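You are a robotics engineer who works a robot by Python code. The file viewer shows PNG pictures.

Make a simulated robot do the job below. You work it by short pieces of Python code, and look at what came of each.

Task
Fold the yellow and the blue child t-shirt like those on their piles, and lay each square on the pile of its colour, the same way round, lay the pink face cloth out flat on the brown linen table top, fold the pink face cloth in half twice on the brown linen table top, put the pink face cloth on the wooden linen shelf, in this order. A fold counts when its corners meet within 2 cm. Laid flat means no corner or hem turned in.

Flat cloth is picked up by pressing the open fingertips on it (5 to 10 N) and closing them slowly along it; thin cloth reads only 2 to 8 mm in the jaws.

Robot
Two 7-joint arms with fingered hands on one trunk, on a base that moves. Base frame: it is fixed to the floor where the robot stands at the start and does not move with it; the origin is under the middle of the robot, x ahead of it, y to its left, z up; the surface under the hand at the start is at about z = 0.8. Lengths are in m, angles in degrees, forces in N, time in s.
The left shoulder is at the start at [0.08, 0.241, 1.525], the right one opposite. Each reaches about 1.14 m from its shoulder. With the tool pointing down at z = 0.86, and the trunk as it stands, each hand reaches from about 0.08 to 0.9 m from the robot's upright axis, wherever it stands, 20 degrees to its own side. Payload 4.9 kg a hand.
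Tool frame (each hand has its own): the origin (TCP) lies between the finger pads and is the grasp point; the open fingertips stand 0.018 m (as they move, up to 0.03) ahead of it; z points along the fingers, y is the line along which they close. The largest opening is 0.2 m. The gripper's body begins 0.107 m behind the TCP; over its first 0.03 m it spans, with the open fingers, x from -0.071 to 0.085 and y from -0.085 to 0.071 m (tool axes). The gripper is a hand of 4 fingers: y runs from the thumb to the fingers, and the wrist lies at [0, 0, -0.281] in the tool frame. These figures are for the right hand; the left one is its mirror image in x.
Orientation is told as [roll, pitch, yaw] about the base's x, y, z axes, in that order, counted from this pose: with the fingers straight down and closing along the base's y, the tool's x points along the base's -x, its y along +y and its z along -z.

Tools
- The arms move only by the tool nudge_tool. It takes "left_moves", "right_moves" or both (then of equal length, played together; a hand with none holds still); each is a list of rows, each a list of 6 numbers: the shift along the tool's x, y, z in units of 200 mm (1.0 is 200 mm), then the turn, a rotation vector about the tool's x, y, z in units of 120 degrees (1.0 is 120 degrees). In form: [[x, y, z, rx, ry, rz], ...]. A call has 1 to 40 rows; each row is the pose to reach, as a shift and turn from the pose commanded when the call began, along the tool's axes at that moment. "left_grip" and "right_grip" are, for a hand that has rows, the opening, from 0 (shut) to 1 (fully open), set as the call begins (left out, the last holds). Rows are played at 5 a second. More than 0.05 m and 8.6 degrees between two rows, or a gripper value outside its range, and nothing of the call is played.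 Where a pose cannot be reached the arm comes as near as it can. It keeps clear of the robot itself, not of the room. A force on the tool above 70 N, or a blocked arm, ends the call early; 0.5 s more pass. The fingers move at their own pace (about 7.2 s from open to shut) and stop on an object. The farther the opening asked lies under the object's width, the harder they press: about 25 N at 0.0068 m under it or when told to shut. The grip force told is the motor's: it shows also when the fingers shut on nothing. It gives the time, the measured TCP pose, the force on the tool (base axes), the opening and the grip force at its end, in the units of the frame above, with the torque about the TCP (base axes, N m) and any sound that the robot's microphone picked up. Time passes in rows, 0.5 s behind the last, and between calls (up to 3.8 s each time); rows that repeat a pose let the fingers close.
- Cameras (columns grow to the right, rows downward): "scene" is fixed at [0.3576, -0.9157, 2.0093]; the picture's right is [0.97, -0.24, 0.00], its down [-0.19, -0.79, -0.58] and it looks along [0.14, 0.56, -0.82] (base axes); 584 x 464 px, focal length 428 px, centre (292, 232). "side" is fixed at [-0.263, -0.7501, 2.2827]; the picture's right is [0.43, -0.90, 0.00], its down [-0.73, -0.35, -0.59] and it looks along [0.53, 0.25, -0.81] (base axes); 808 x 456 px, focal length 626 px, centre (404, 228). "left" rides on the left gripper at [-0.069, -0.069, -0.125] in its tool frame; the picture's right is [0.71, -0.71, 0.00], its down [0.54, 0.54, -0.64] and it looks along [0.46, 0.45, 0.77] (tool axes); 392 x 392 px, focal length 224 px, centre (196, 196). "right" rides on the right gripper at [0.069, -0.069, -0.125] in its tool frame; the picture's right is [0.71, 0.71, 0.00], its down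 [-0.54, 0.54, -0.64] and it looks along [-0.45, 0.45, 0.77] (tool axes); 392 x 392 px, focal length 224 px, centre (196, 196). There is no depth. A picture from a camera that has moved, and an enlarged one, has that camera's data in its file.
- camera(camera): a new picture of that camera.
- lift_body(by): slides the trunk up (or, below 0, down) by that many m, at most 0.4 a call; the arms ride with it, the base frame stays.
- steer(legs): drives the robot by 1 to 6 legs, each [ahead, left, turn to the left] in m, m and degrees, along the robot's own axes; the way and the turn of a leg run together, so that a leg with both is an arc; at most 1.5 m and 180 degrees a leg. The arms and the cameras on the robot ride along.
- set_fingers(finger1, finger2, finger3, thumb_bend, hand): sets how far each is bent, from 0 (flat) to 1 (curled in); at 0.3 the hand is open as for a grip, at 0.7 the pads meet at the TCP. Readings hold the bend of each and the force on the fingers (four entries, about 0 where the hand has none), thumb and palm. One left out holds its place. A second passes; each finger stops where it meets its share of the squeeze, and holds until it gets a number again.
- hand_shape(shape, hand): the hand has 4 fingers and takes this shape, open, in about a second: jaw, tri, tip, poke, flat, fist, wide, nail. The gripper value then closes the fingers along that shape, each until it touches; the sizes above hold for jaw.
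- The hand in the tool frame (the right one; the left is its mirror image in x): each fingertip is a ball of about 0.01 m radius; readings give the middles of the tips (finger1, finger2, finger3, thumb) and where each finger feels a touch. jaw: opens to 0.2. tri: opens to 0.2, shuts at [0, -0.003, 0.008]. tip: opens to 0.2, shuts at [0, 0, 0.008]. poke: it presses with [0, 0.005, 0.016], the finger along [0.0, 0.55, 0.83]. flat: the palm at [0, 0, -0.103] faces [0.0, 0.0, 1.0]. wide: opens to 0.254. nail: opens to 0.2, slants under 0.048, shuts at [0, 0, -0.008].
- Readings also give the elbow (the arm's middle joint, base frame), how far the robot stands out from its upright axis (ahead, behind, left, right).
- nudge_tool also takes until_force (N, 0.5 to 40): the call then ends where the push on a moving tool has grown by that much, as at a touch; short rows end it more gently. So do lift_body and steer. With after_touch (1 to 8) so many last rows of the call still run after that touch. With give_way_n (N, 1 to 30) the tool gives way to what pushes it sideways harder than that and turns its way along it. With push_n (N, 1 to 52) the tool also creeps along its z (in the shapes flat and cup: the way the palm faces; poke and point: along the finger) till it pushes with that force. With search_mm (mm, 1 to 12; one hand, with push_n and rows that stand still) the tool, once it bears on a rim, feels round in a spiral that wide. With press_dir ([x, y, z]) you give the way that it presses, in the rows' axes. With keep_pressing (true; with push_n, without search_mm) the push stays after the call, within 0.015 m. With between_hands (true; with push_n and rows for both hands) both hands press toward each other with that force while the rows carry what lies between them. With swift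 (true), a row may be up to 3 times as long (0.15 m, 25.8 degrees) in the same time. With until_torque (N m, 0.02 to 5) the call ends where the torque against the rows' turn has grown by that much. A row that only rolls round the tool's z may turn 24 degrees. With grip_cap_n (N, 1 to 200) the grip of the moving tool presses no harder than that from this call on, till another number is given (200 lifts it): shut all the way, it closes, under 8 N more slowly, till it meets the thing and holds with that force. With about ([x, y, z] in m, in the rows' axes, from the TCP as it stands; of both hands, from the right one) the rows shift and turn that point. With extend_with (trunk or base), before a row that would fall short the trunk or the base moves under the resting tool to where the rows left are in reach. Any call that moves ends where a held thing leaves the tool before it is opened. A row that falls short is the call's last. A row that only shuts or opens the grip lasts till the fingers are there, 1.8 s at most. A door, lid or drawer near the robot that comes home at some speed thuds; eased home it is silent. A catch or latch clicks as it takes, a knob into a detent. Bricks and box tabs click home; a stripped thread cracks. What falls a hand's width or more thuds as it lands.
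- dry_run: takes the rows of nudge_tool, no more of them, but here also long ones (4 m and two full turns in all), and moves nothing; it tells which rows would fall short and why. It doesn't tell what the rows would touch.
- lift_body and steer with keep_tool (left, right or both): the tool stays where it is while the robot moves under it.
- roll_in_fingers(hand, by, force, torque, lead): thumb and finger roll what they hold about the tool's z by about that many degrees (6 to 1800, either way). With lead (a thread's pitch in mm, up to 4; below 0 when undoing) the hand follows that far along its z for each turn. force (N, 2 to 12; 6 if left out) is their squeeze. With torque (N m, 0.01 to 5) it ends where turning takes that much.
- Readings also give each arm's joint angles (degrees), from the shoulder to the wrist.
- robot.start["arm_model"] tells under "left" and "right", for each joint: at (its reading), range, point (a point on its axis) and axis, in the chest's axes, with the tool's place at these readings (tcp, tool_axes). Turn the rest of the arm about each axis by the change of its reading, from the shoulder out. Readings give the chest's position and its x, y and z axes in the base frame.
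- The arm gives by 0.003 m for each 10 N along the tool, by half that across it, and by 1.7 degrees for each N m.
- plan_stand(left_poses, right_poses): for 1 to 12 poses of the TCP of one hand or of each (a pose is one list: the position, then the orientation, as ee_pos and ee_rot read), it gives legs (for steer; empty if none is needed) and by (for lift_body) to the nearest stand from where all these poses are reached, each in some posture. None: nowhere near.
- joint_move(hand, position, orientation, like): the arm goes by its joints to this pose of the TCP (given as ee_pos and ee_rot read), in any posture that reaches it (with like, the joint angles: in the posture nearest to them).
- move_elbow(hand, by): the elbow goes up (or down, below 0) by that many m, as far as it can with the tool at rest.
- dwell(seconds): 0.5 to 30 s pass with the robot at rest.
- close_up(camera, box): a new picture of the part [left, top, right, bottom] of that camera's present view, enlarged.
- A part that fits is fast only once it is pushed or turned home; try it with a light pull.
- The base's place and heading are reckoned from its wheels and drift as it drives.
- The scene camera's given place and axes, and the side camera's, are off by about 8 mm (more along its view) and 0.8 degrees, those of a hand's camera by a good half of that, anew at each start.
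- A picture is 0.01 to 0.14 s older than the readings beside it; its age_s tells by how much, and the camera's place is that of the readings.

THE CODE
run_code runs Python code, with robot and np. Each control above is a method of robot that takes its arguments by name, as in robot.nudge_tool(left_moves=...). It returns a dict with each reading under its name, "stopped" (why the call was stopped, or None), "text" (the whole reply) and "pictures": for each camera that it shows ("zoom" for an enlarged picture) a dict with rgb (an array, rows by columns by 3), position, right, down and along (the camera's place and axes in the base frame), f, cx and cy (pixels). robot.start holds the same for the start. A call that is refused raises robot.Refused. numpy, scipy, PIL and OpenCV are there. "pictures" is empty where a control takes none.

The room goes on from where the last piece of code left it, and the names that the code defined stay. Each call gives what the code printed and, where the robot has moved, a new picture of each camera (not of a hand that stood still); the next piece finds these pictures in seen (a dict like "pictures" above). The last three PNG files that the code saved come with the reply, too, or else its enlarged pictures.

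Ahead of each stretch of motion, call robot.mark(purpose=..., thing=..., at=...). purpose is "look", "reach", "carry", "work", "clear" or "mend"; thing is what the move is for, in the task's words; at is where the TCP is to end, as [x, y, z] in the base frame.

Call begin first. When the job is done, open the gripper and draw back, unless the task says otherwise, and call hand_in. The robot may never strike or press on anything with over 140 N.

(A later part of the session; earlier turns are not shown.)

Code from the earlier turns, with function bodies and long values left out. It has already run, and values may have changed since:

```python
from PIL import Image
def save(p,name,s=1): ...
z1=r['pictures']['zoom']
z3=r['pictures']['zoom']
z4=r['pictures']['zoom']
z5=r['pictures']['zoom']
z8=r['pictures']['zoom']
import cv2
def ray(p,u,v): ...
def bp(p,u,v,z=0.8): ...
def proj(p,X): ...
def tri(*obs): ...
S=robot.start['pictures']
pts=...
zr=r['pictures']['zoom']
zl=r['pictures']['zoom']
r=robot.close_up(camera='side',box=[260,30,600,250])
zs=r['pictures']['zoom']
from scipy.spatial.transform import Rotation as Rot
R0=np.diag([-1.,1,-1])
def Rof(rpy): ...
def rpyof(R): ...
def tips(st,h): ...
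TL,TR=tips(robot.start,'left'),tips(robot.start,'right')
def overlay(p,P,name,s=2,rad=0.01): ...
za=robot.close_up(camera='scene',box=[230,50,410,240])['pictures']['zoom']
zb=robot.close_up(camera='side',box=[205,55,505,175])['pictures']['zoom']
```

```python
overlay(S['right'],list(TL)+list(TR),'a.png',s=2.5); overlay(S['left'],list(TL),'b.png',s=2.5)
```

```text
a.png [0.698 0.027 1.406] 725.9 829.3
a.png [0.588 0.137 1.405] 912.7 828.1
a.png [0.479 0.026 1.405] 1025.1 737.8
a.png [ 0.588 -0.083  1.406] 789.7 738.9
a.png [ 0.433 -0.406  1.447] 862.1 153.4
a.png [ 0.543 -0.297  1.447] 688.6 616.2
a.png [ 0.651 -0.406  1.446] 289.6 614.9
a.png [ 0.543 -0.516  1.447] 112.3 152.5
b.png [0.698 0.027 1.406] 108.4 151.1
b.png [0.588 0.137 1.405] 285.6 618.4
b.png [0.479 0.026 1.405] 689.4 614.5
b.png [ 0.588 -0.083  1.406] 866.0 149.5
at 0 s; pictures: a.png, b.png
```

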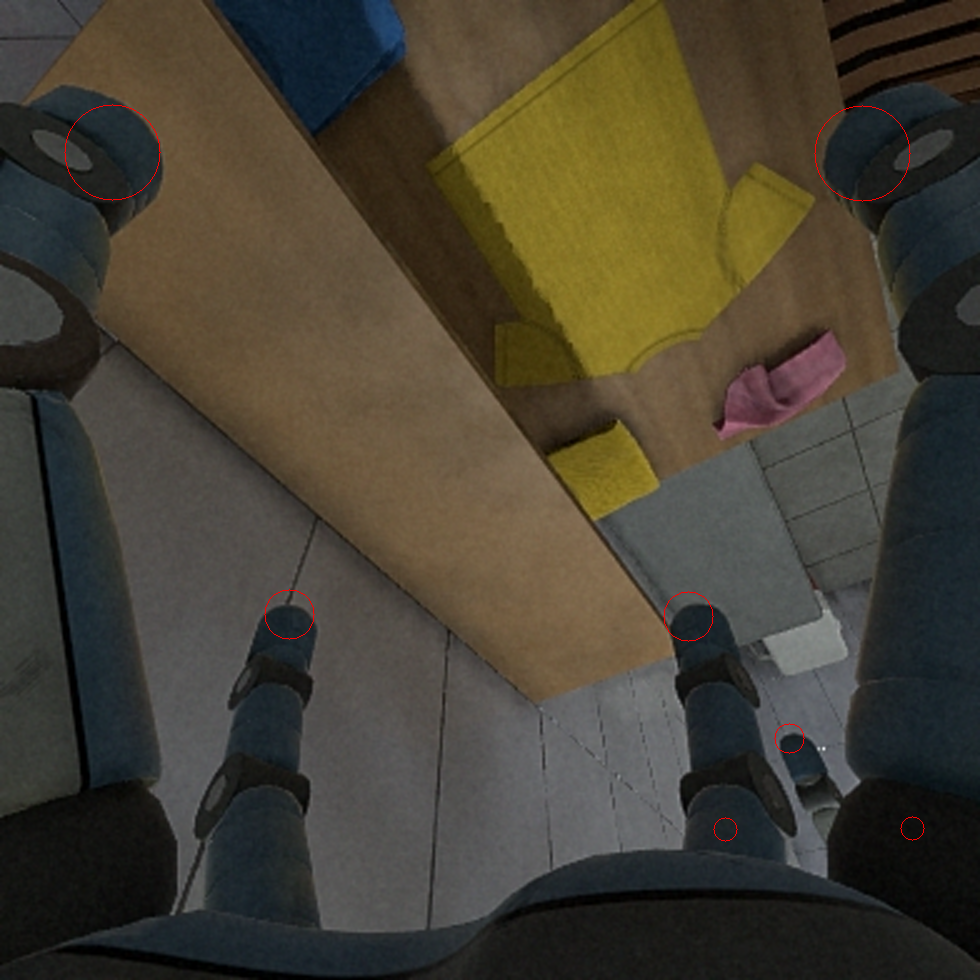

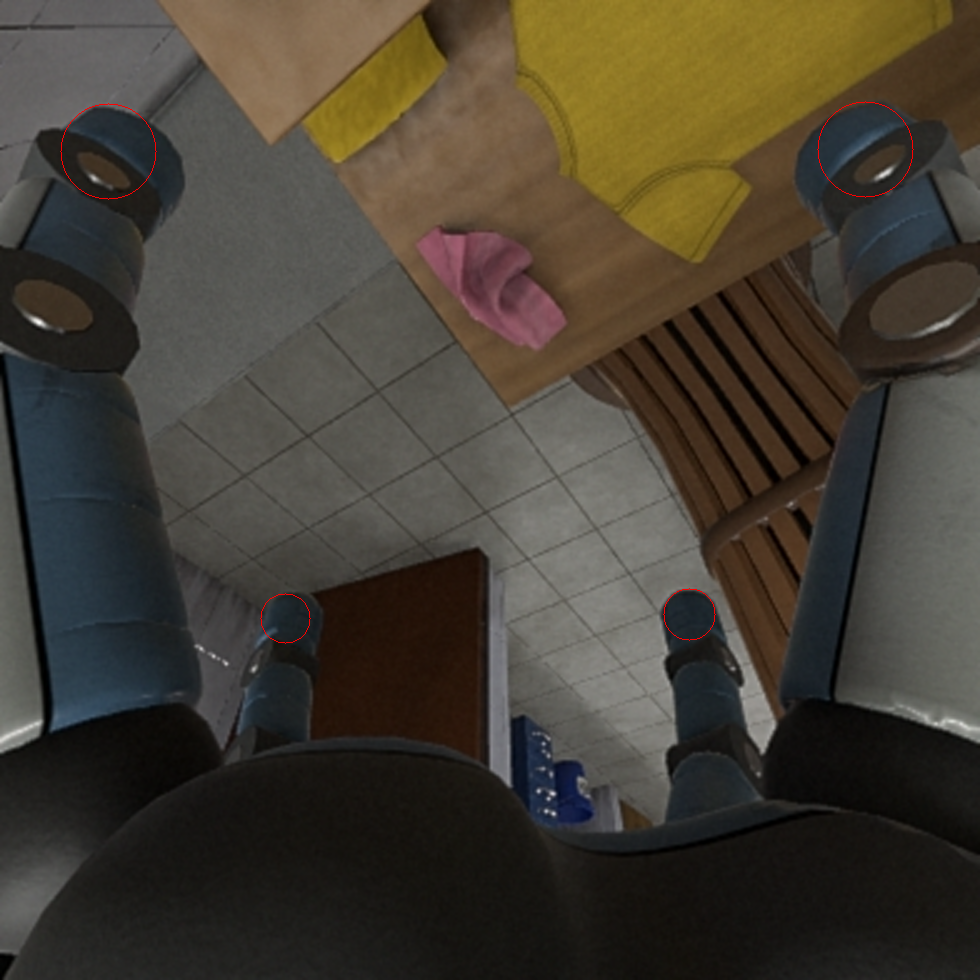

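```python
from scipy.optimize import least_squares
CAMS=['scene','side','left','right']
def camR(p): return np.array([p['right'],p['down'],p['along']]).T
def corr_with(p,c):
    R=camR(p); q=dict(p); q['position']=np.array(p['position'])+R@c[:3]
    R2=R@Rot.from_rotvec(c[3:6]).as_matrix(); q['right'],q['down'],q['along']=R2.T; return q
known=[] # (cam,pic,u,v,X,sig px)
for X,uv in [(TL[2],(222,84)),(TR[0],(305,671)),(TR[2],(882,566)),(TR[3],(691,848))]: known.append(('scene',za,uv[0]/2,uv[1]/2,X,2.0))
for X,uv in [(TL[2],(101,337)),(TL[3],(492,243)),(TR[1],(911,391)),(TR[0],(1055,691)),(TR[3],(1481,577))]: known.append(('side',zb,uv[0]/2,uv[1]/2,X,2.0))
for X,uv in [(TR[1],(699,630)),(TR[2],(289,630)),(TL[3],(795,749))]: known.append(('right',S['right'],uv[0]/2.5,uv[1]/2.5,X,1.5))
for X,uv in [(TL[1],(294,618)),(TL[2],(688,616))]: known.append(('left',S['left'],uv[0]/2.5,uv[1]/2.5,X,1.5))
F={}
for k,(a,b) in pts.items(): F[k]=[('scene',z4,*a),('side',z5,*b)]
for k,uv in {'hem far':(46,290),'armpit near':(573,332),'armpit far':(215,558),'sl near top':(724,346),'sl near bot':(621,282),'neck near':(522,593),'neck far':(413,651),'sh near':(598,502),'sh far':(315,661)}.items(): F[k].append(('right',zr,uv[0]/2,uv[1]/2))
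for k,uv in {'armpit near':(617,289),'sl near top':(565,458),'sl near bot':(657,324),'neck near':(321,302),'neck far':(245,152),'sh near':(426,375)}.items(): F[k].append(('left',zl,uv[0]/2,uv[1]/2))
F['sl far top']=[('side',z5,474,40),('right',zr,167/2,673/2)]
F['sl far bot']=[('side',z5,502,104),('right',zr,165/2,565/2),('scene',z4,493,202)]
flat=list(F)
F['T far right']=[('scene',z3,546,417),('side',z1,624,186)]
F['T near left']=[('scene',z8,10,181),('left',zl,237/2,709/2),('right',S['right'],898/2.5,372/2.5)]
F['shelf front left']=[('side',zb,412/2,346/2),('left',S['left'],272/2.5,145/2.5)]
F['shelf back left']=[('side',zb,685/2,131/2),('scene',za,937/2,293/2),('right',S['right'],538/2.5,700/2.5)]
F['shelf front right']=[('side',zs,869/1.5,609/1.5),('scene',z4,531,426)]
F['shelf back right']=[('side',zs,1008/1.5,436/1.5),('scene',S['scene'],1131/2.5,827/2.5)]
names=list(F)
def BA():
    X0=np.array([tri(*[o[1:] for o in F[k]])[0] for k in names])
    def res(x):
        C=dict(zip(CAMS,x[:24].reshape(4,6))); zt=x[24]; P=x[25:].reshape(-1,3); r=[]
        for c in CAMS:
            s=1 if c in('scene','side') else .55
            r+=list(C[c]/(s*np.array([.007,.007,.014,.011,.011,.011])))
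        for c,p,u,v,X,sg in known: r+=list((proj(corr_with(p,C[c]),X)-[u-.0,v-.0])/sg)
        for k,X in zip(names,P):
            for c,p,u,v in F[k]: r+=list((proj(corr_with(p,C[c]),X)-[u,v])/1.2)
            if k in flat: r.append((X[2]-zt-0.004)/0.002)
            if k.startswith('T '): r.append((X[2]-zt)/0.002)
        r.append((zt-0.8)/0.01)
        return np.array(r)
    o=least_squares(res,np.r_[np.zeros(24),0.8,X0.ravel()])
    return o
o=BA(); CC=dict(zip(CAMS,o.x[:24].reshape(4,6)))
print(o.cost,len(o.fun),'zt',o.x[24])
for c in CAMS: print(c,CC[c][:3].round(4),np.degrees(CC[c][3:]).round(2))
PP=dict(zip(names,o.x[25:].reshape(-1,3)))
for k in names: print(k,PP[k].round(4))
print(np.abs(o.fun).max())
```

```text
20.11708958499453 175 zt 0.7992656287810302
scene [0.     0.0009 0.0087] [ 1.13  0.25 -0.04]
side [ 0.0045 -0.0032  0.0013] [ 0.39 -0.4   0.38]
left [-0.0003 -0.0011 -0.0064] [ 0.19 -0.2   0.1 ]
right [-0.001  -0.003   0.0041] [ 0.35 -0.12  0.17]
hem near [ 0.3296 -0.3773  0.8039]
hem far [ 0.6206 -0.4381  0.8026]
armpit near [ 0.3744 -0.152   0.8021]
armpit far [ 0.6702 -0.2143  0.803 ]
sl near top [ 0.3034 -0.0684  0.803 ]
sl near bot [ 0.3368 -0.1596  0.8041]
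neck near [ 0.5072 -0.0075  0.8025]
neck far [ 0.6047 -0.0284  0.8036]
sh near [ 0.4242 -0.0309  0.8028]
sh far [ 0.6724 -0.0842  0.8048]
sl far top [ 0.7705 -0.1672  0.8028]
sl far bot [ 0.7031 -0.2366  0.8029]
T far right [ 0.7337 -0.747   0.7995]
T near left [0.3186 0.2541 0.7999]
shelf front left [0.708  0.0699 1.1987]
shelf back left [0.8982 0.0281 1.2019]
shelf front right [ 0.5633 -0.6104  1.2022]
shelf back right [ 0.7538 -0.6504  1.2053]
1.7981190697931206
at 0 s; pictures: none, as the robot has not moved
```

```python
def C(p,c): return corr_with(p,CC[c])
TH=np.radians(-11.9)
RT=Rot.from_euler('z',TH).as_matrix()   # table frame -> base (same origin)
def T2B(X): return np.asarray(X,float)@RT.T
def B2T(X): return np.asarray(X,float)@RT
for k in names: print(k,B2T(PP[k]).round(4))
def ortho(p,a0,a1,b0,b1,z=0.803,res=0.001,name=None,grid=0.05,gain=1.0,pts=None):
    # picture: up = +a (to wall), left = +b
    aa=np.arange(a1,a0,-res); bb=np.arange(b1,b0,-res)
    Bm,Am=np.meshgrid(bb,aa); X=T2B(np.stack([Am,Bm,np.full_like(Am,z)],-1))
    uv=proj(p,X).astype(np.float32)-0.5
    im=cv2.remap(np.asarray(p['rgb']).astype(np.uint8),uv[...,0],uv[...,1],cv2.INTER_CUBIC)
    im=np.clip(255*(im/255.)**(1/gain),0,255).astype(np.uint8)
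    raw=im.copy()
    if grid:
        ov=im.copy()
        for a in np.arange(np.ceil(a0/grid)*grid,a1,grid):
            y=int(round((a1-a)/res)); cv2.line(ov,(0,y),(im.shape[1],y),(255,255,255),1)
        for b in np.arange(np.ceil(b0/grid)*grid,b1,grid):
            x=int(round((b1-b)/res)); cv2.line(ov,(x,0),(x,im.shape[0]),(255,255,255),1)
        im=cv2.addWeighted(ov,0.25,im,0.75,0)
        for a in np.arange(np.ceil(a0/grid)*grid,a1,grid):
            cv2.putText(im,'%.2f'%a,(0,int((a1-a)/res)-2),0,0.4,(255,255,255),1)
        for b in np.arange(np.ceil(b0/grid)*grid,b1,grid):
            cv2.putText(im,'%.2f'%b,(int((b1-b)/res)+1,12),0,0.4,(255,255,255),1)
    if pts is not None:
        for q in pts: cv2.circle(im,(int((b1-q[1])/res),int((a1-q[0])/res)),4,(255,0,0),1)
    if name: Image.fromarray(im).save(name)
    return im
zS=robot.close_up(camera='side',box=[190,120,580,456])['pictures']['zoom']
zC=robot.close_up(camera='scene',box=[170,160,460,450])['pictures']['zoom']
ortho(C(zS,'side'),0.2,0.95,-0.65,0.38,name='a.png',gain=1.4,res=0.0008); ortho(C(zC,'scene'),0.2,0.95,-0.65,0.38,name='b.png',gain=1.4,res=0.0008);
```

```text
hem near [ 0.4003 -0.3012  0.8039]
hem far [ 0.6976 -0.3007  0.8026]
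armpit near [ 0.3977 -0.0715  0.8021]
armpit far [ 0.7    -0.0715  0.803 ]
sl near top [ 0.311  -0.0044  0.803 ]
sl near bot [ 0.3624 -0.0867  0.8041]
neck near [0.4978 0.0973 0.8025]
neck far [0.5976 0.097  0.8036]
sh near [0.4215 0.0573 0.8028]
sh far [0.6753 0.0562 0.8048]
sl far top [ 0.7885 -0.0047  0.8028]
sl far bot [ 0.7368 -0.0865  0.8029]
T far right [ 0.872  -0.5796  0.7995]
T near left [0.2593 0.3143 0.7999]
shelf front left [0.6784 0.2143 1.1987]
shelf back left [0.8731 0.2127 1.2019]
shelf front right [ 0.6771 -0.4811  1.2022]
shelf back right [ 0.8717 -0.481   1.2053]
at 0 s; pictures: a.png, b.png
```

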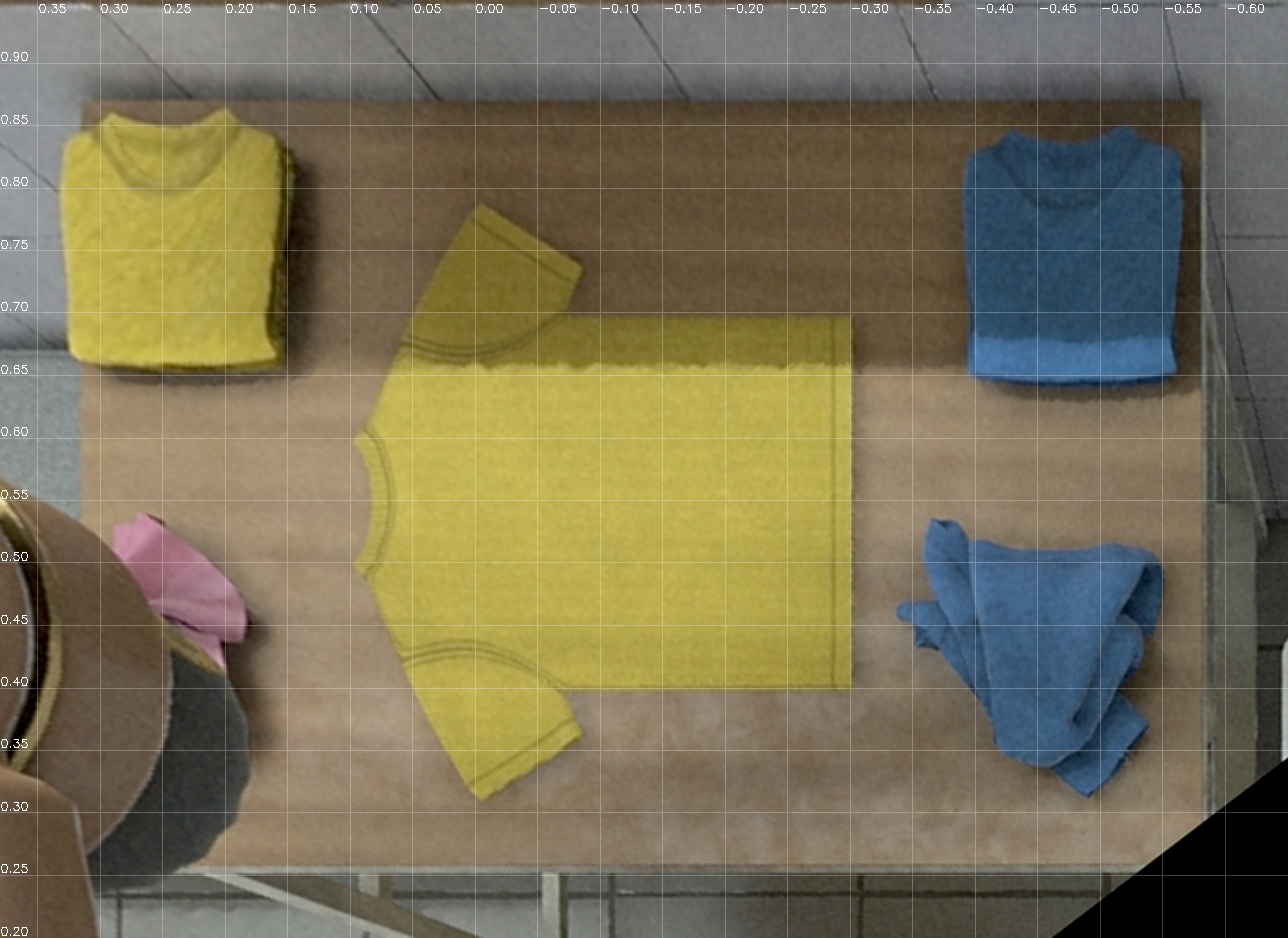

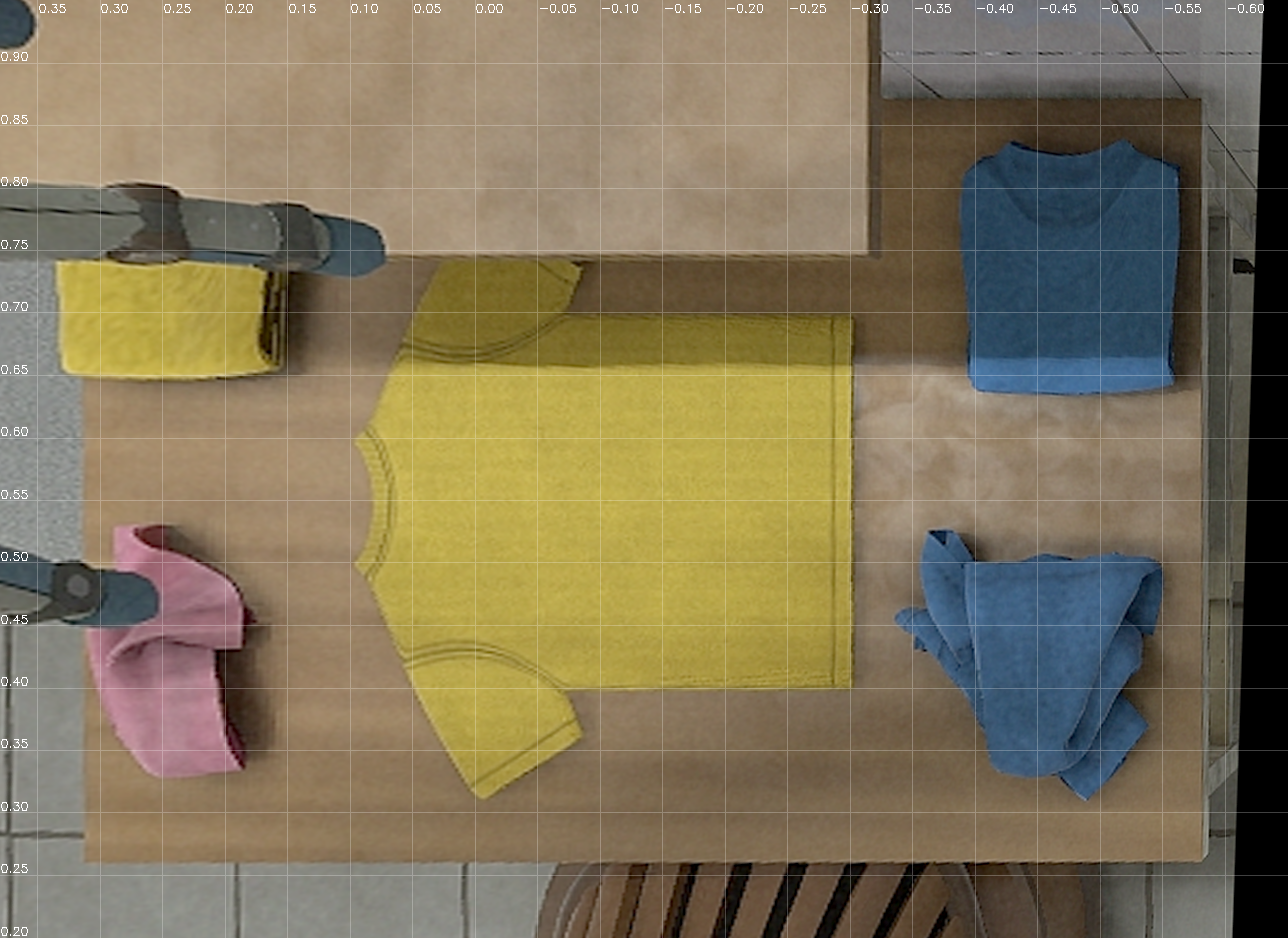

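```python
import time
zy=robot.close_up(camera='scene',box=[295,165,365,225])['pictures']['zoom']
print('blue pile neck pts',B2T(tri((C(z3,'scene'),435,142),(C(z1,'side'),409,95))[0]),B2T(tri((C(z3,'scene'),469,304),(C(z1,'side'),533,158))[0]))
print('blue pile fold corners',B2T(tri((C(z3,'scene'),108,112),(C(z1,'side'),216,272))[0]),B2T(tri((C(z3,'scene'),138,388),(C(z1,'side'),428,404))[0]))
zw=robot.close_up(camera='scene',box=[230,0,400,135])['pictures']['zoom']
zw2=robot.close_up(camera='side',box=[120,0,520,225])['pictures']['zoom']
AM=robot.start['arm_model']
def chest(st): return np.array(st['chest position']),np.array(st['chest axes']).T
def fk(h,q):
    m=AM[h]; P=np.array(m['point'],float); A=np.array(m['axis'],float); A/=np.linalg.norm(A,axis=1)[:,None]
    tcp=np.array(m['tcp'],float); Rt=np.array(m['tool_axes'],float).T
    P=P.copy();A=A.copy()
    for i in range(7):
        R=Rot.from_rotvec(A[i]*np.radians(q[i]-m['at'][i])).as_matrix()
        P[i+1:]=(P[i+1:]-P[i])@R.T+P[i]; A[i+1:]=A[i+1:]@R.T; tcp=R@(tcp-P[i])+P[i]; Rt=R@Rt
    return P,A,tcp,Rt
c0,Rc=chest(robot.start)
for h in ['left','right']:
    P,A,t,Rt=fk(h,robot.start[h+'_joint angles']); print(h,(P@Rc.T+c0).round(3),(Rc@t+c0).round(4))
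P,A,t,Rt=fk('right',robot.start['right_joint angles']); PR=P@Rc.T+c0
overlay(C(zw,'scene'),[PR[5],PR[6]],'a.png',rad=0.05)
save(zw2,'b.png',1.5); save(zy,'c.png',1.5)
```

```text
blue pile neck pts [ 0.82785681 -0.43483756  0.8312    ] [ 0.82983228 -0.52762429  0.8383    ]
blue pile fold corners [ 0.63552587 -0.41108657  0.837     ] [ 0.64112362 -0.56422336  0.8311    ]
left [[0.08  0.241 1.635]
 [0.08  0.241 1.525]
 [0.195 0.306 1.548]
 [0.482 0.421 1.612]
 [0.54  0.3   1.646]
 [0.58  0.027 1.697]
 [0.581 0.027 1.627]] [0.5814 0.0269 1.4166]
right [[ 0.08  -0.241  1.635]
 [ 0.08  -0.241  1.525]
 [ 0.182 -0.162  1.56 ]
 [ 0.442 -0.01   1.656]
 [ 0.497 -0.132  1.693]
 [ 0.534 -0.407  1.738]
 [ 0.534 -0.407  1.668]] [ 0.5351 -0.407   1.4576]
a.png [ 0.534 -0.407  1.738] 696.0 86.5
a.png [ 0.534 -0.407  1.668] 669.8 441.2
at 0 s; pictures: a.png, b.png, c.png
```

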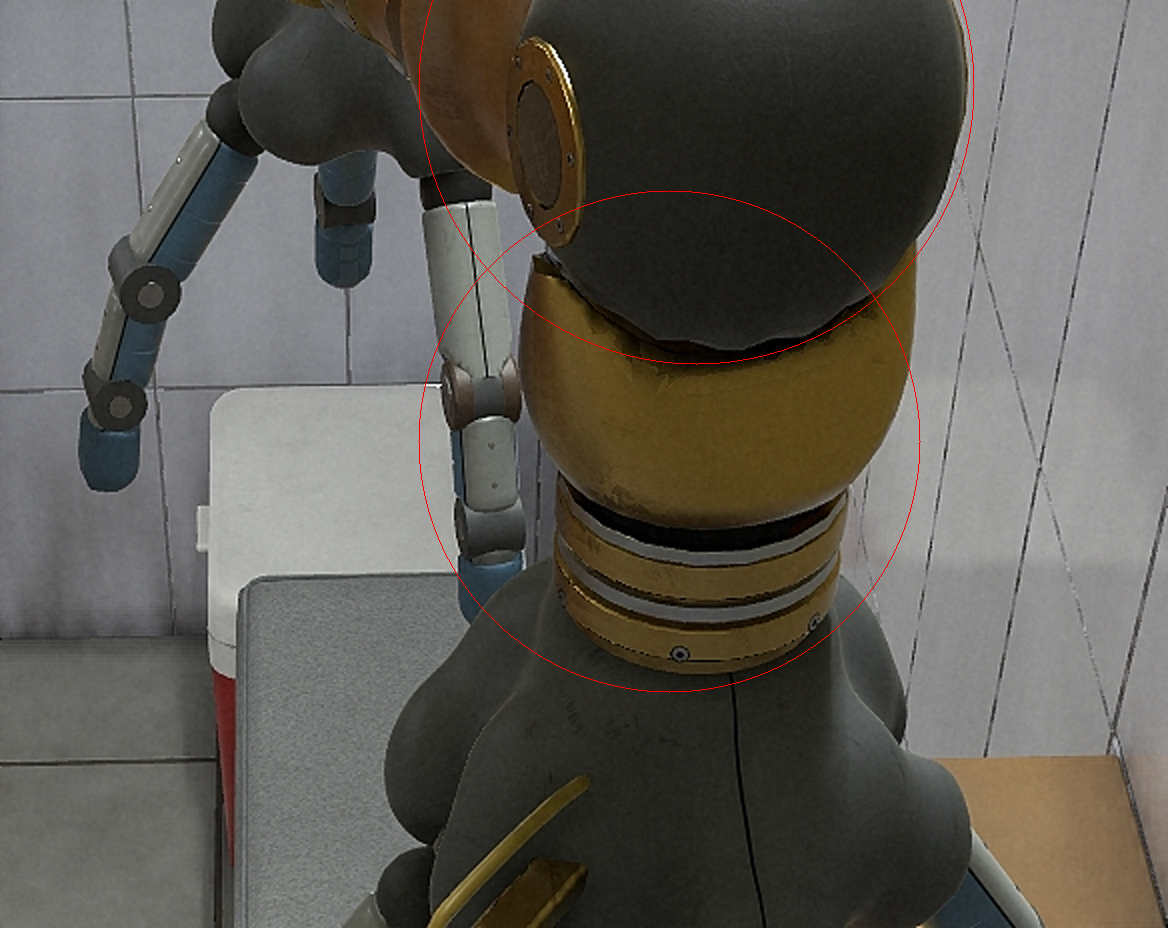

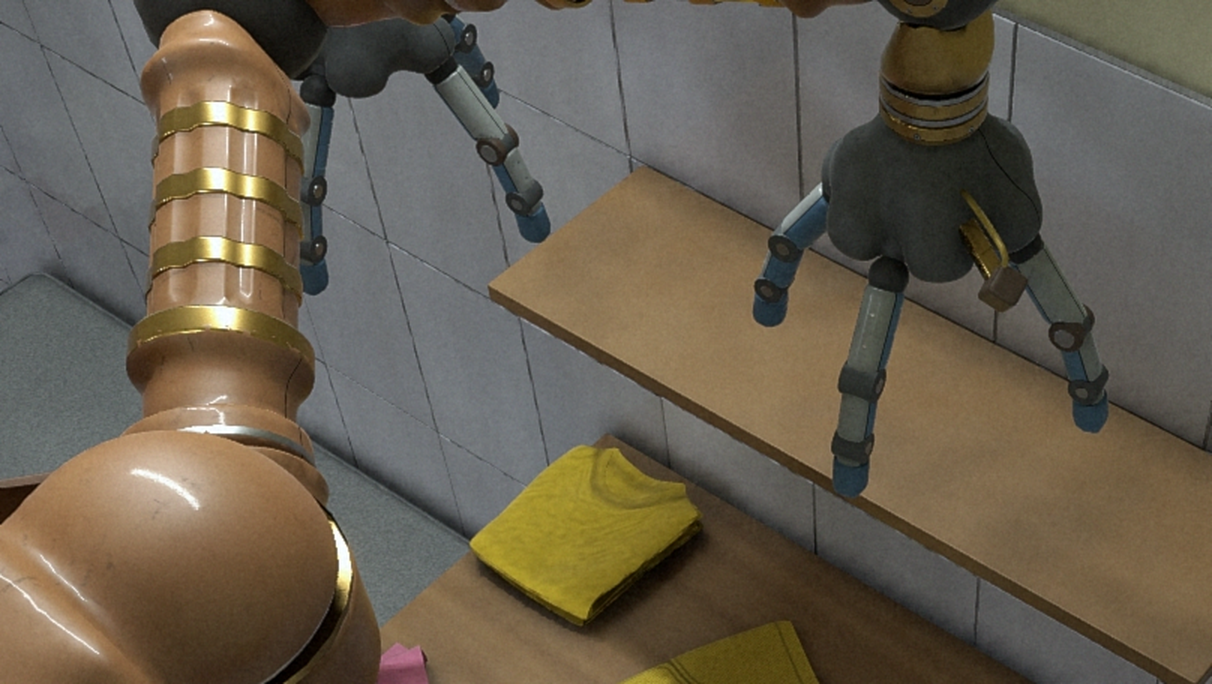

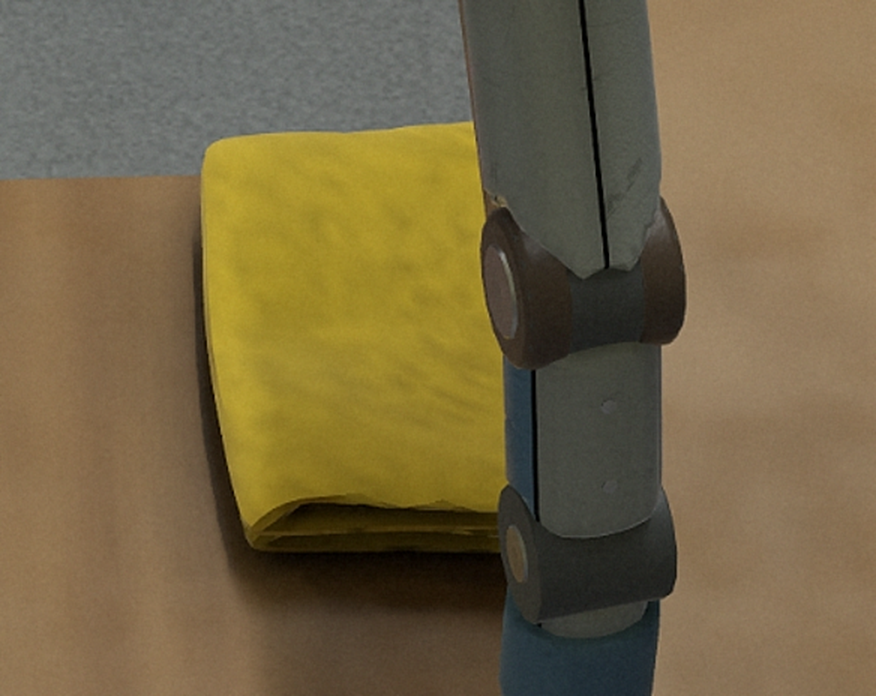

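```python
from scipy.interpolate import CubicSpline, PchipInterpolator
from scipy.spatial.transform import Slerp, RotationSpline
ST=dict(robot.start)
def ori(yaw=0,lean=0,lean_az=180):
    # table-frame tool orientation; wrist leans by `lean` deg toward azimuth lean_az (0=+a wall, 90=+b left)
    ax=np.array([-np.sin(np.radians(lean_az)),np.cos(np.radians(lean_az)),0])
    return Rot.from_rotvec(ax*np.radians(lean)).as_matrix()@Rot.from_euler('z',yaw,degrees=True).as_matrix()@R0
def cur(h,st=None):
    st=st or ST
    return B2T(st[h+'_ee_pos']),RT.T@Rof(st[h+'_ee_rot'])
def rows_for(h,poses,base=None):
    p0,Rb=base if base is not None else cur(h)
    return [[float(x) for x in np.r_[Rb.T@(np.asarray(p)-p0)/0.2,np.degrees(Rot.from_matrix(Rb.T@R).as_rotvec())/120]] for p,R in poses]
def ik(h,p,R,q0,st=None,dz=0,elbow=None,w=0.02):
    c0,Rc=chest(st or ST); c0=c0+[0,0,dz]
    pc=Rc.T@(T2B(p)-c0); Rr=Rc.T@RT@R
    rg=np.array(AM[h]['range']); q0=np.array(q0,float)
    def f(q):
        P,A,t,Rt=fk(h,q)
        r=np.r_[(t-pc)*10,Rot.from_matrix(Rt.T@Rr).as_rotvec()*3,w*np.radians(q-q0)]
        if elbow is not None: r=np.r_[r,0.3*(P[3]-Rc.T@(T2B(elbow)-c0))]
        return r
    o=least_squares(f,np.clip(q0,rg[:,0]+1,rg[:,1]-1),bounds=(rg[:,0],rg[:,1]))
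    P,A,t,Rt=fk(h,o.x)
    return o.x,B2T(P@Rc.T+c0),np.linalg.norm(t-pc)
def armT(h,q,st=None,dz=0):
    c0,Rc=chest(st or ST); c0=c0+[0,0,dz]
    P,A,t,Rt=fk(h,q); return B2T(P@Rc.T+c0),B2T(Rc@t+c0),RT.T@Rc@Rt
def shelf_d(X):
    lo=np.array([0.677,-0.482,1.18]);hi=np.array([0.875,0.215,1.206]); X=np.atleast_2d(X)
    return np.linalg.norm(np.maximum(0,np.maximum(lo-X,X-hi)),axis=1)
def clear_arm(el,wr,tcp):
    s=np.linspace(0,1,25)[:,None]
    d1=(shelf_d(el+(wr-el)*s)-0.05).min()
    u=(tcp-wr)/np.linalg.norm(tcp-wr)
    d2=min((shelf_d(wr+u*s*0.10)-0.045).min(),(shelf_d(wr+u*(0.12+s*0.06))-0.075).min())
    return min(d1,d2)
print(cur('left'),cur('right'))
for dz in (0,-0.15,-0.25):
  for h,p,yaw,e in [('left',[0.345,-0.02,0.82],-60,[0.2,0.5,1.2]),('left',[0.75,-0.02,0.82],-60,[0.35,0.35,1.1]),('right',[0.41,-0.27,0.82],180,[0.2,-0.6,1.2]),('right',[0.69,-0.27,0.82],180,[0.3,-0.6,1.1])]:
    q,P,err=ik(h,p,ori(yaw),[29,90,-75,108,-76,100,-8],dz=dz,elbow=e)
    print(dz,h,p,q.round(0),'elbow',P[3].round(2),'err',round(err,4),'clear',round(clear_arm(P[3],P[5],np.array(p)),3))
r=robot.dry_run(left_moves=rows_for('left',[([0.42,0.05,1.2],ori(-30)),([0.345,-0.02,0.85],ori(-60))]),right_moves=rows_for('right',[([0.42,-0.28,1.2],ori(30)),([0.41,-0.27,0.85],ori(60))]))
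print(r)
```

```text
(array([0.56981639, 0.14756995, 1.4134    ]), array([[-0.97850899, -0.20620419,  0.        ],
       [-0.20620419,  0.97850899,  0.        ],
       [ 0.        ,  0.        , -1.        ]])) (array([ 0.61430771, -0.28566644,  1.4548    ]), array([[-0.97850899, -0.20620419,  0.        ],
       [-0.20620419,  0.97850899,  0.        ],
       [ 0.        ,  0.        , -1.        ]]))
0 left [0.345, -0.02, 0.82] [  25.   39. -116.  104. -146.   86.  -68.] elbow [0.26 0.38 1.16] err 0.0001 clear 0.291
0 left [0.75, -0.02, 0.82] [ -26.   60.  -86.   13. -102.   61. -122.] elbow [0.4  0.12 1.31] err 0.0096 clear -0.015
0 right [0.41, -0.27, 0.82] [  97.   58. -139.  119. -144.   72.  -32.] elbow [ 0.19 -0.58  1.26] err 0.0 clear 0.228
0 right [0.69, -0.27, 0.82] [  68.   45.  -97.   82. -134.   79.  -58.] elbow [ 0.34 -0.46  1.21] err 0.0001 clear 0.022
-0.15 left [0.345, -0.02, 0.82] [  19.   53. -109.  121. -131.   95.  -55.] elbow [0.35 0.4  1.09] err 0.0001 clear 0.291
-0.15 left [0.75, -0.02, 0.82] [  -9.   61.  -70.   49. -125.   84. -107.] elbow [0.43 0.23 1.17] err 0.0003 clear 0.013
-0.15 right [0.41, -0.27, 0.82] [  94.   70. -130.  137. -133.   81.  -25.] elbow [ 0.21 -0.62  1.2 ] err 0.0 clear 0.228
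-0.15 right [0.69, -0.27, 0.82] [  71.   57.  -96.   98. -123.   89.  -48.] elbow [ 0.36 -0.52  1.13] err 0.0001 clear 0.028
-0.25 left [0.345, -0.02, 0.82] [  13.   67. -104.  128. -116.   94.  -45.] elbow [0.42 0.39 1.09] err 0.0002 clear 0.249
-0.25 left [0.75, -0.02, 0.82] [  -4.   69.  -77.   59. -115.   90. -101.] elbow [0.45 0.27 1.12] err 0.0002 clear 0.025
-0.25 right [0.41, -0.27, 0.82] [  91.   80. -120.  146. -120.   82.  -19.] elbow [ 0.24 -0.64  1.18] err 0.0 clear 0.228
-0.25 right [0.69, -0.27, 0.82] [  70.   68.  -94.  105. -113.   92.  -43.] elbow [ 0.38 -0.55  1.1 ] err 0.0001 clear 0.029
{'stopped': None, 'text': 'left hand would fall short: row 1, 2 (row 1: the arm would meet the other arm; short by 0.205 m and 31.0 degrees; another posture of the arm reaches the last pose; with extend_with the robot looks for a place from which the rows are in reach)\nright hand would fall short: row 1, 2 (row 1: joint 4 at its end (1 is at the shoulder); short by 0.047 m and 3.0 degrees; another posture of the arm reaches the last pose; with extend_with the robot looks for a place from which the rows are in reach)\nleft fingertips at the last pose, as now bent (base frame): [[0.366, -0.196, 0.843], [0.437, -0.057, 0.843], [0.298, 0.014, 0.843], [0.227, -0.125, 0.843]]\nright fingertips at the last pose, as now bent (base frame): [[0.271, -0.43, 0.842], [0.263, -0.276, 0.842], [0.417, -0.268, 0.842], [0.426, -0.422, 0.842]]', 'left hand would fall short': 'row 1, 2 (row 1: the arm would meet the other arm; short by 0.205 m and 31.0 degrees; another posture of the arm reaches the last pose; with extend_with the robot looks for a place from which the rows are in reach)', 'right hand would fall short': 'row 1, 2 (row 1: joint 4 at its end (1 is at the shoulder); short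 by 0.047 m and 3.0 degrees; another posture of the arm reaches the last pose; with extend_with the robot looks for a place from which the rows are in reach)', 'left fingertips at the last pose, as now bent (base frame)': [[0.366, -0.196, 0.843], [0.437, -0.057, 0.843], [0.298, 0.014, 0.843], [0.227, -0.125, 0.843]], 'right fingertips at the last pose, as now bent (base frame)': [[0.271, -0.43, 0.842], [0.263, -0.276, 0.842], [0.417, -0.268, 0.842], [0.426, -0.422, 0.842]], 'pictures': {}}
at 0 s; pictures: scene, side
```

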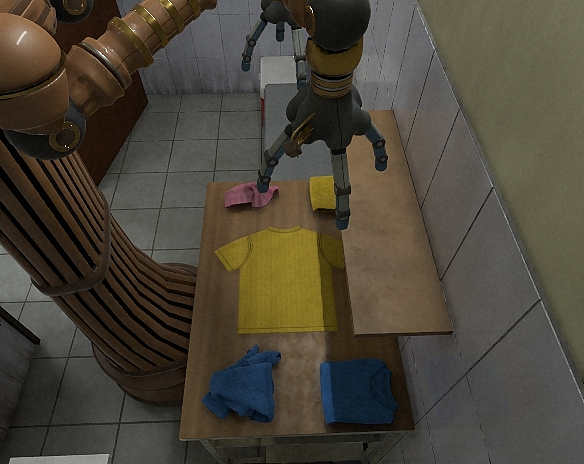

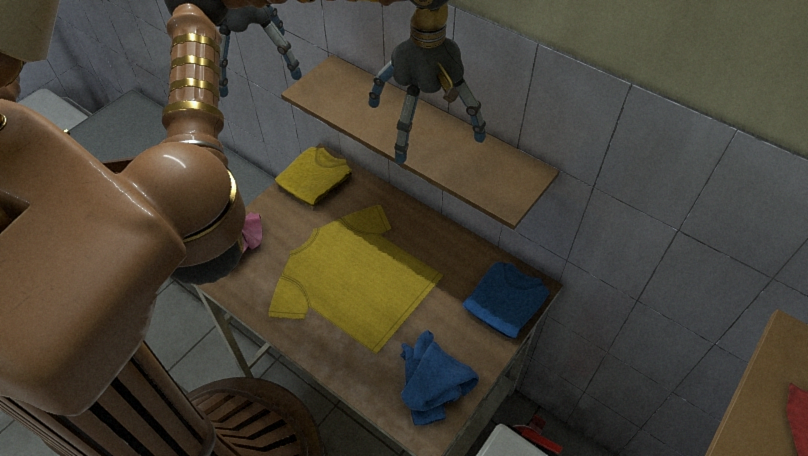

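```python
q0=np.array(ST['right_joint angles'])
for p,yaw in [([0.42,-0.28,0.98],180),([0.42,-0.28,0.98],90),([0.42,-0.28,0.98],0),([0.46,-0.36,1.22],180)]:
    q,P,err=ik('right',p,ori(yaw),[80,70,-110,120,-120,80,-30 if yaw>45 else 120],elbow=[0.25,-0.6,1.35])
    print(p,yaw,q.round(0),P[3].round(2),round(err,4))
    for s in np.linspace(0,1,9):
        P,t,R=armT('right',q0+(q-q0)*s); print('   ',t.round(2),'z',R[:,2].round(2),'el',P[3].round(2),'shelf',shelf_d(t).round(2))
```

```text
[0.42, -0.28, 0.98] 180 [  93.   73. -128.  136. -130.   79.  -25.] [ 0.22 -0.63  1.37] 0.0
    [ 0.61 -0.29  1.46] z [ 0. -0. -1.] el [0.43 0.08 1.66] shelf [0.26]
    [ 0.41 -0.45  1.62] z [-0.27 -0.35 -0.9 ] el [ 0.51 -0.01  1.64] shelf [0.49]
    [ 0.2  -0.38  1.74] z [-0.63 -0.29 -0.72] el [ 0.55 -0.11  1.62] shelf [0.71]
    [ 0.14 -0.17  1.77] z [-0.78  0.07 -0.62] el [ 0.57 -0.21  1.59] shelf [0.78]
    [0.24 0.01 1.69] z [-0.63  0.41 -0.66] el [ 0.56 -0.32  1.55] shelf [0.65]
    [0.41 0.06 1.51] z [-0.33  0.5  -0.8 ] el [ 0.52 -0.43  1.51] shelf [0.41]
    [ 0.52 -0.03  1.31] z [-0.1   0.37 -0.92] el [ 0.45 -0.52  1.46] shelf [0.19]
    [ 0.52 -0.18  1.12] z [-0.    0.16 -0.99] el [ 0.35 -0.59  1.41] shelf [0.17]
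    [ 0.42 -0.28  0.98] z [-0. -0. -1.] el [ 0.22 -0.63  1.37] shelf [0.33]
[0.42, -0.28, 0.98] 90 [  94.   72. -128.  136. -130.   80.   64.] [ 0.22 -0.63  1.36] 0.0
    [ 0.61 -0.29  1.46] z [ 0. -0. -1.] el [0.43 0.08 1.66] shelf [0.26]
    [ 0.41 -0.45  1.61] z [-0.27 -0.35 -0.9 ] el [ 0.51 -0.01  1.64] shelf [0.49]
    [ 0.21 -0.38  1.74] z [-0.64 -0.28 -0.72] el [ 0.55 -0.11  1.62] shelf [0.71]
    [ 0.14 -0.17  1.77] z [-0.78  0.08 -0.62] el [ 0.57 -0.22  1.59] shelf [0.78]
    [0.24 0.01 1.68] z [-0.62  0.41 -0.66] el [ 0.56 -0.33  1.55] shelf [0.64]
    [0.41 0.05 1.51] z [-0.33  0.51 -0.8 ] el [ 0.52 -0.43  1.5 ] shelf [0.4]
    [ 0.52 -0.04  1.31] z [-0.1   0.37 -0.92] el [ 0.45 -0.53  1.46] shelf [0.18]
    [ 0.52 -0.18  1.12] z [-0.    0.16 -0.99] el [ 0.34 -0.6   1.41] shelf [0.17]
    [ 0.42 -0.28  0.98] z [-0. -0. -1.] el [ 0.22 -0.63  1.36] shelf [0.33]
[0.42, -0.28, 0.98] 0 [  94.   72. -128.  136. -130.   79.  155.] [ 0.22 -0.63  1.36] 0.0
    [ 0.61 -0.29  1.46] z [ 0. -0. -1.] el [0.43 0.08 1.66] shelf [0.26]
    [ 0.41 -0.45  1.62] z [-0.27 -0.35 -0.9 ] el [ 0.51 -0.01  1.64] shelf [0.49]
    [ 0.21 -0.38  1.74] z [-0.64 -0.29 -0.72] el [ 0.55 -0.11  1.62] shelf [0.71]
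    [ 0.14 -0.17  1.77] z [-0.78  0.07 -0.62] el [ 0.57 -0.21  1.59] shelf [0.78]
    [0.24 0.01 1.68] z [-0.62  0.41 -0.66] el [ 0.56 -0.32  1.55] shelf [0.65]
    [0.41 0.06 1.51] z [-0.33  0.51 -0.8 ] el [ 0.52 -0.43  1.51] shelf [0.41]
    [ 0.52 -0.03  1.31] z [-0.1   0.37 -0.92] el [ 0.45 -0.53  1.46] shelf [0.18]
    [ 0.52 -0.18  1.12] z [-0.    0.16 -0.99] el [ 0.35 -0.6   1.41] shelf [0.17]
    [ 0.42 -0.28  0.98] z [-0. -0. -1.] el [ 0.22 -0.63  1.36] shelf [0.33]
[0.46, -0.36, 1.22] 180 [ 100.   65.  -82.  142. -101.  114.  -40.] [ 0.18 -0.62  1.34] 0.0001
    [ 0.61 -0.29  1.46] z [ 0. -0. -1.] el [0.43 0.08 1.66] shelf [0.26]
    [ 0.43 -0.44  1.57] z [-0.25 -0.22 -0.94] el [ 0.51 -0.01  1.63] shelf [0.43]
    [ 0.26 -0.42  1.66] z [-0.53 -0.14 -0.84] el [ 0.56 -0.12  1.6 ] shelf [0.62]
    [ 0.19 -0.29  1.7 ] z [-0.63  0.13 -0.77] el [ 0.57 -0.24  1.57] shelf [0.7]
    [ 0.24 -0.16  1.68] z [-0.51  0.38 -0.77] el [ 0.55 -0.36  1.53] shelf [0.64]
    [ 0.35 -0.11  1.59] z [-0.28  0.47 -0.84] el [ 0.5  -0.47  1.48] shelf [0.5]
    [ 0.45 -0.16  1.47] z [-0.08  0.38 -0.92] el [ 0.41 -0.56  1.44] shelf [0.35]
    [ 0.49 -0.26  1.34] z [ 0.01  0.19 -0.98] el [ 0.3  -0.61  1.39] shelf [0.23]
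    [ 0.46 -0.36  1.22] z [-0. -0. -1.] el [ 0.18 -0.62  1.34] shelf [0.22]
at 0 s; pictures: none, as the robot has not moved
```

```python
from scipy.optimize import minimize
def leg_eval(h,qa,qb,n=13):
    T=[];cl=[];E=[]
    for s in np.linspace(0,1,n):
        P,t,R=armT(h,qa+(qb-qa)*s); T.append(t);E.append(P[3])
        fing=[t+R@np.array(v) for v in ([.12,0,.018],[-.12,0,.018],[0,.12,.018],[0,-.12,.018])]
        cl.append(min(clear_arm(P[3],P[5],t),shelf_d(fing).min(),0.873-max(f[0] for f in fing),min(f[2] for f in fing)-0.86))
    T=np.array(T); d=T[-1]-T[0]; u=np.clip((T-T[0])@d/(d@d),0,1); dev=np.linalg.norm(T-T[0]-u[:,None]*d,axis=1).max()
    return dev,min(cl),np.linalg.norm(np.diff(T,axis=0),axis=1).sum(),T,np.array(E)
qf,P,err=ik('right',[0.42,-0.29,0.97],ori(180),[70,60,-95,120,-120,90,-30],elbow=[0.25,-0.55,1.2])
print(qf.round(0),P[3].round(2))
rg=np.array(AM['right']['range'])
def cost(qm):
    a=leg_eval('right',q0,qm,9);b=leg_eval('right',qm,qf,9)
    return a[2]+b[2]+3*max(a[0],b[0])+20*max(0,0.10-min(a[1],b[1]))+0.0005*np.abs(qm-(q0+qf)/2).sum()
best=None
for init in [(q0+qf)/2,np.array([0,20,0,110,0,100,0.]),np.array([0,10,0,90,0,80,0.])]:
    o=minimize(cost,init,method='Powell',bounds=list(zip(rg[:,0]+6,rg[:,1]-6)),options={'maxfev':700,'xtol':0.5})
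    print(o.fun,o.x.round(0))
    if best is None or o.fun<best.fun: best=o
qm=best.x
for qa,qb in((q0,qm),(qm,qf)):
    a=leg_eval('right',qa,qb,9); print(a[:3]); print(np.c_[a[3],a[4]].round(2))
print(armT('right',qm)[2].round(2))
```

```text
[ 106.   59. -125.  135. -136.   91.  -40.] [ 0.13 -0.59  1.27]
2.516796681477039 [ -8.  17.  -9. 109. -18. 107. -16.]
2.3296720274177187 [  8.  24. -11. 110.   1. 107. -14.]
2.2220920223371 [-38.   3.   1.  98.   8. 108. -16.]
(np.float64(0.1166541267514081), np.float64(0.0921250915872044), np.float64(0.5536991223868134))
[[ 0.61 -0.29  1.46  0.43  0.08  1.66]
 [ 0.58 -0.32  1.48  0.44  0.1   1.56]
 [ 0.56 -0.32  1.51  0.44  0.1   1.47]
 [ 0.55 -0.3   1.53  0.42  0.08  1.38]
 [ 0.53 -0.25  1.55  0.39  0.06  1.29]
 [ 0.52 -0.18  1.54  0.35  0.01  1.21]
 [ 0.49 -0.1   1.5   0.3  -0.04  1.15]
 [ 0.45 -0.04  1.44  0.24 -0.1   1.1 ]
 [ 0.38  0.01  1.36  0.17 -0.17  1.08]]
(np.float64(0.15817375130034697), np.float64(0.09193578595872087), np.float64(0.9019812776208418))
[[ 0.38  0.01  1.36  0.17 -0.17  1.08]
 [ 0.34  0.06  1.42  0.22 -0.15  1.09]
 [ 0.3   0.1   1.44  0.28 -0.16  1.11]
 [ 0.3   0.14  1.39  0.34 -0.2   1.13]
 [ 0.33  0.14  1.31  0.37 -0.28  1.15]
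 [ 0.4   0.1   1.21  0.37 -0.37  1.18]
 [ 0.46 -0.01  1.1   0.33 -0.46  1.2 ]
 [ 0.47 -0.15  1.02  0.25 -0.54  1.24]
 [ 0.42 -0.29  0.97  0.13 -0.59  1.27]]
[[-0.56 -0.8  -0.21]
 [ 0.79 -0.44 -0.44]
 [ 0.26 -0.41  0.87]]
at 0 s; pictures: none, as the robot has not moved
```

```python
for p,e in [([0.42,-0.29,0.97],[0.35,-0.5,1.15]),([0.40,-0.29,0.90],[0.35,-0.5,1.15]),([0.42,-0.35,1.1],[0.35,-0.5,1.15]),([0.36,-0.40,1.0],[0.35,-0.5,1.15])]:
    qf,P,err=ik('right',p,ori(0),[70,60,-95,120,60,-90,-30],elbow=e)
    print(p,qf.round(0),P[3].round(2),err)
    a=leg_eval('right',q0,qf,9); print(a[:3]); print(np.c_[a[3],a[4]].round(2))
qf,P,err=ik('right',[0.41,-0.29,0.92],ori(0),[70,50,-95,120,60,-90,-30],elbow=[0.3,-0.5,1.15],w=0.005)
print(qf.round(0),P[3].round(2))
best=None
for init in [(q0+qf)/2,np.array([0,10,0,100,60,0,0.]),np.array([0,0,0,120,60,20,0.])]:
    o=minimize(cost,init,method='Powell',bounds=list(zip(rg[:,0]+6,rg[:,1]-6)),options={'maxfev':700,'xtol':0.5})
    print(o.fun,o.x.round(0))
    if best is None or o.fun<best.fun: best=o
qm=best.x
for qa,qb in((q0,qm),(qm,qf)):
    a=leg_eval('right',qa,qb,9); print(a[:3]); print(np.c_[a[3],a[4]].round(2))
print(armT('right',qm)[2].round(2))
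```

```text
[0.42, -0.29, 0.97] [ 107.   58. -125.  135.   44.  -92.  -40.] [ 0.13 -0.59  1.27] 0.0002962307662749672
(np.float64(0.7623147370524849), np.float64(-0.005627020508270658), np.float64(2.8007852033363694))
[[ 0.61 -0.29  1.46  0.43  0.08  1.66]
 [ 0.5  -0.56  1.67  0.52 -0.02  1.63]
 [ 0.28 -0.57  1.93  0.56 -0.13  1.59]
 [ 0.21 -0.31  2.11  0.58 -0.25  1.55]
 [ 0.37 -0.03  2.07  0.55 -0.37  1.5 ]
 [ 0.63  0.07  1.82  0.48 -0.48  1.44]
 [ 0.76 -0.03  1.47  0.38 -0.56  1.38]
 [ 0.66 -0.2   1.15  0.26 -0.6   1.32]
 [ 0.42 -0.29  0.97  0.13 -0.59  1.27]]
[0.4, -0.29, 0.9] [ 100.   65. -136.  129.   41.  -76.  -31.] [ 0.17 -0.61  1.31] 0.00027823356537476547
(np.float64(0.7696520535365816), np.float64(-0.01858612891292668), np.float64(2.9266626134680465))
[[ 0.61 -0.29  1.46  0.43  0.08  1.66]
 [ 0.5  -0.55  1.68  0.51 -0.01  1.63]
 [ 0.29 -0.55  1.94  0.56 -0.12  1.61]
 [ 0.2  -0.29  2.11  0.57 -0.23  1.57]
 [ 0.35  0.02  2.07  0.56 -0.34  1.52]
 [ 0.61  0.14  1.81  0.51 -0.45  1.47]
 [ 0.76  0.04  1.44  0.42 -0.54  1.42]
 [ 0.67 -0.16  1.1   0.3  -0.6   1.36]
 [ 0.4  -0.29  0.9   0.17 -0.61  1.31]]
[0.42, -0.35, 1.1] [ 107.   73. -109.  143.   64.  -93.  -40.] [ 0.13 -0.64  1.38] 0.0009671474273910023
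(np.float64(0.7940259441403567), np.float64(0.03410685626997329), np.float64(2.7566334624982667))
[[ 0.61 -0.29  1.46  0.43  0.08  1.66]
 [ 0.5  -0.57  1.65  0.51 -0.02  1.64]
 [ 0.27 -0.61  1.91  0.56 -0.14  1.62]
 [ 0.13 -0.37  2.09  0.57 -0.26  1.59]
 [ 0.24 -0.07  2.09  0.55 -0.38  1.56]
 [ 0.49  0.08  1.9   0.48 -0.49  1.52]
 [ 0.67 -0.01  1.59  0.39 -0.58  1.47]
 [ 0.64 -0.21  1.29  0.27 -0.63  1.42]
 [ 0.42 -0.35  1.1   0.13 -0.64  1.38]]
[0.36, -0.4, 1.0] [ 107.   89. -134.  139.   53.  -64.  -37.] [ 0.12 -0.67  1.49] 0.0005848836769661188
(np.float64(0.8123262191689833), np.float64(0.029701381192956067), np.float64(2.994490422317643))
[[ 0.61 -0.29  1.46  0.43  0.08  1.66]
 [ 0.49 -0.56  1.67  0.51 -0.02  1.66]
 [ 0.24 -0.57  1.92  0.55 -0.13  1.65]
 [ 0.09 -0.32  2.08  0.56 -0.25  1.64]
 [ 0.19  0.01  2.06  0.54 -0.37  1.61]
 [ 0.47  0.16  1.85  0.49 -0.48  1.59]
 [ 0.68  0.04  1.51  0.39 -0.58  1.55]
 [ 0.64 -0.22  1.19  0.27 -0.65  1.52]
 [ 0.36 -0.4   1.    0.12 -0.67  1.49]]
[ 107.   58. -131.  131.   40.  -86.  -40.] [ 0.13 -0.59  1.26]
4.389030801533376 [ 11.  -8. -36. 120.  61.  44. -12.]
4.06442772886162 [-31.   9. -26. 127.  61.  90. -16.]
4.151085808979964 [ -9. -20. -27. 120.  60.  21.   2.]
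(np.float64(0.1493616320339257), np.float64(0.1479610332483956), np.float64(0.5476148667072336))
[[ 0.61 -0.29  1.46  0.43  0.08  1.66]
 [ 0.59 -0.33  1.49  0.45  0.09  1.57]
 [ 0.58 -0.35  1.54  0.45  0.09  1.48]
 [ 0.57 -0.33  1.58  0.44  0.08  1.4 ]
 [ 0.57 -0.28  1.6   0.41  0.06  1.31]
 [ 0.56 -0.21  1.6   0.37  0.02  1.24]
 [ 0.55 -0.14  1.58  0.32 -0.02  1.17]
 [ 0.52 -0.07  1.53  0.26 -0.08  1.12]
 [ 0.48 -0.01  1.46  0.19 -0.14  1.09]]
(np.float64(0.27991701740024516), np.float64(0.041883465633022476), np.float64(1.396171250859015))
[[ 0.48 -0.01  1.46  0.19 -0.14  1.09]
 [ 0.5   0.04  1.59  0.25 -0.13  1.1 ]
 [ 0.48  0.11  1.66  0.3  -0.16  1.12]
 [ 0.48  0.19  1.66  0.35 -0.22  1.13]
 [ 0.5   0.25  1.56  0.37 -0.29  1.16]
 [ 0.56  0.24  1.39  0.36 -0.38  1.18]
 [ 0.59  0.13  1.19  0.32 -0.47  1.2 ]
 [ 0.56 -0.07  1.02  0.24 -0.54  1.23]
 [ 0.41 -0.29  0.92  0.13 -0.59  1.26]]
[[-0.63 -0.41  0.66]
 [-0.18 -0.76 -0.63]
 [ 0.76 -0.51  0.4 ]]
at 0 s; pictures: none, as the robot has not moved
```

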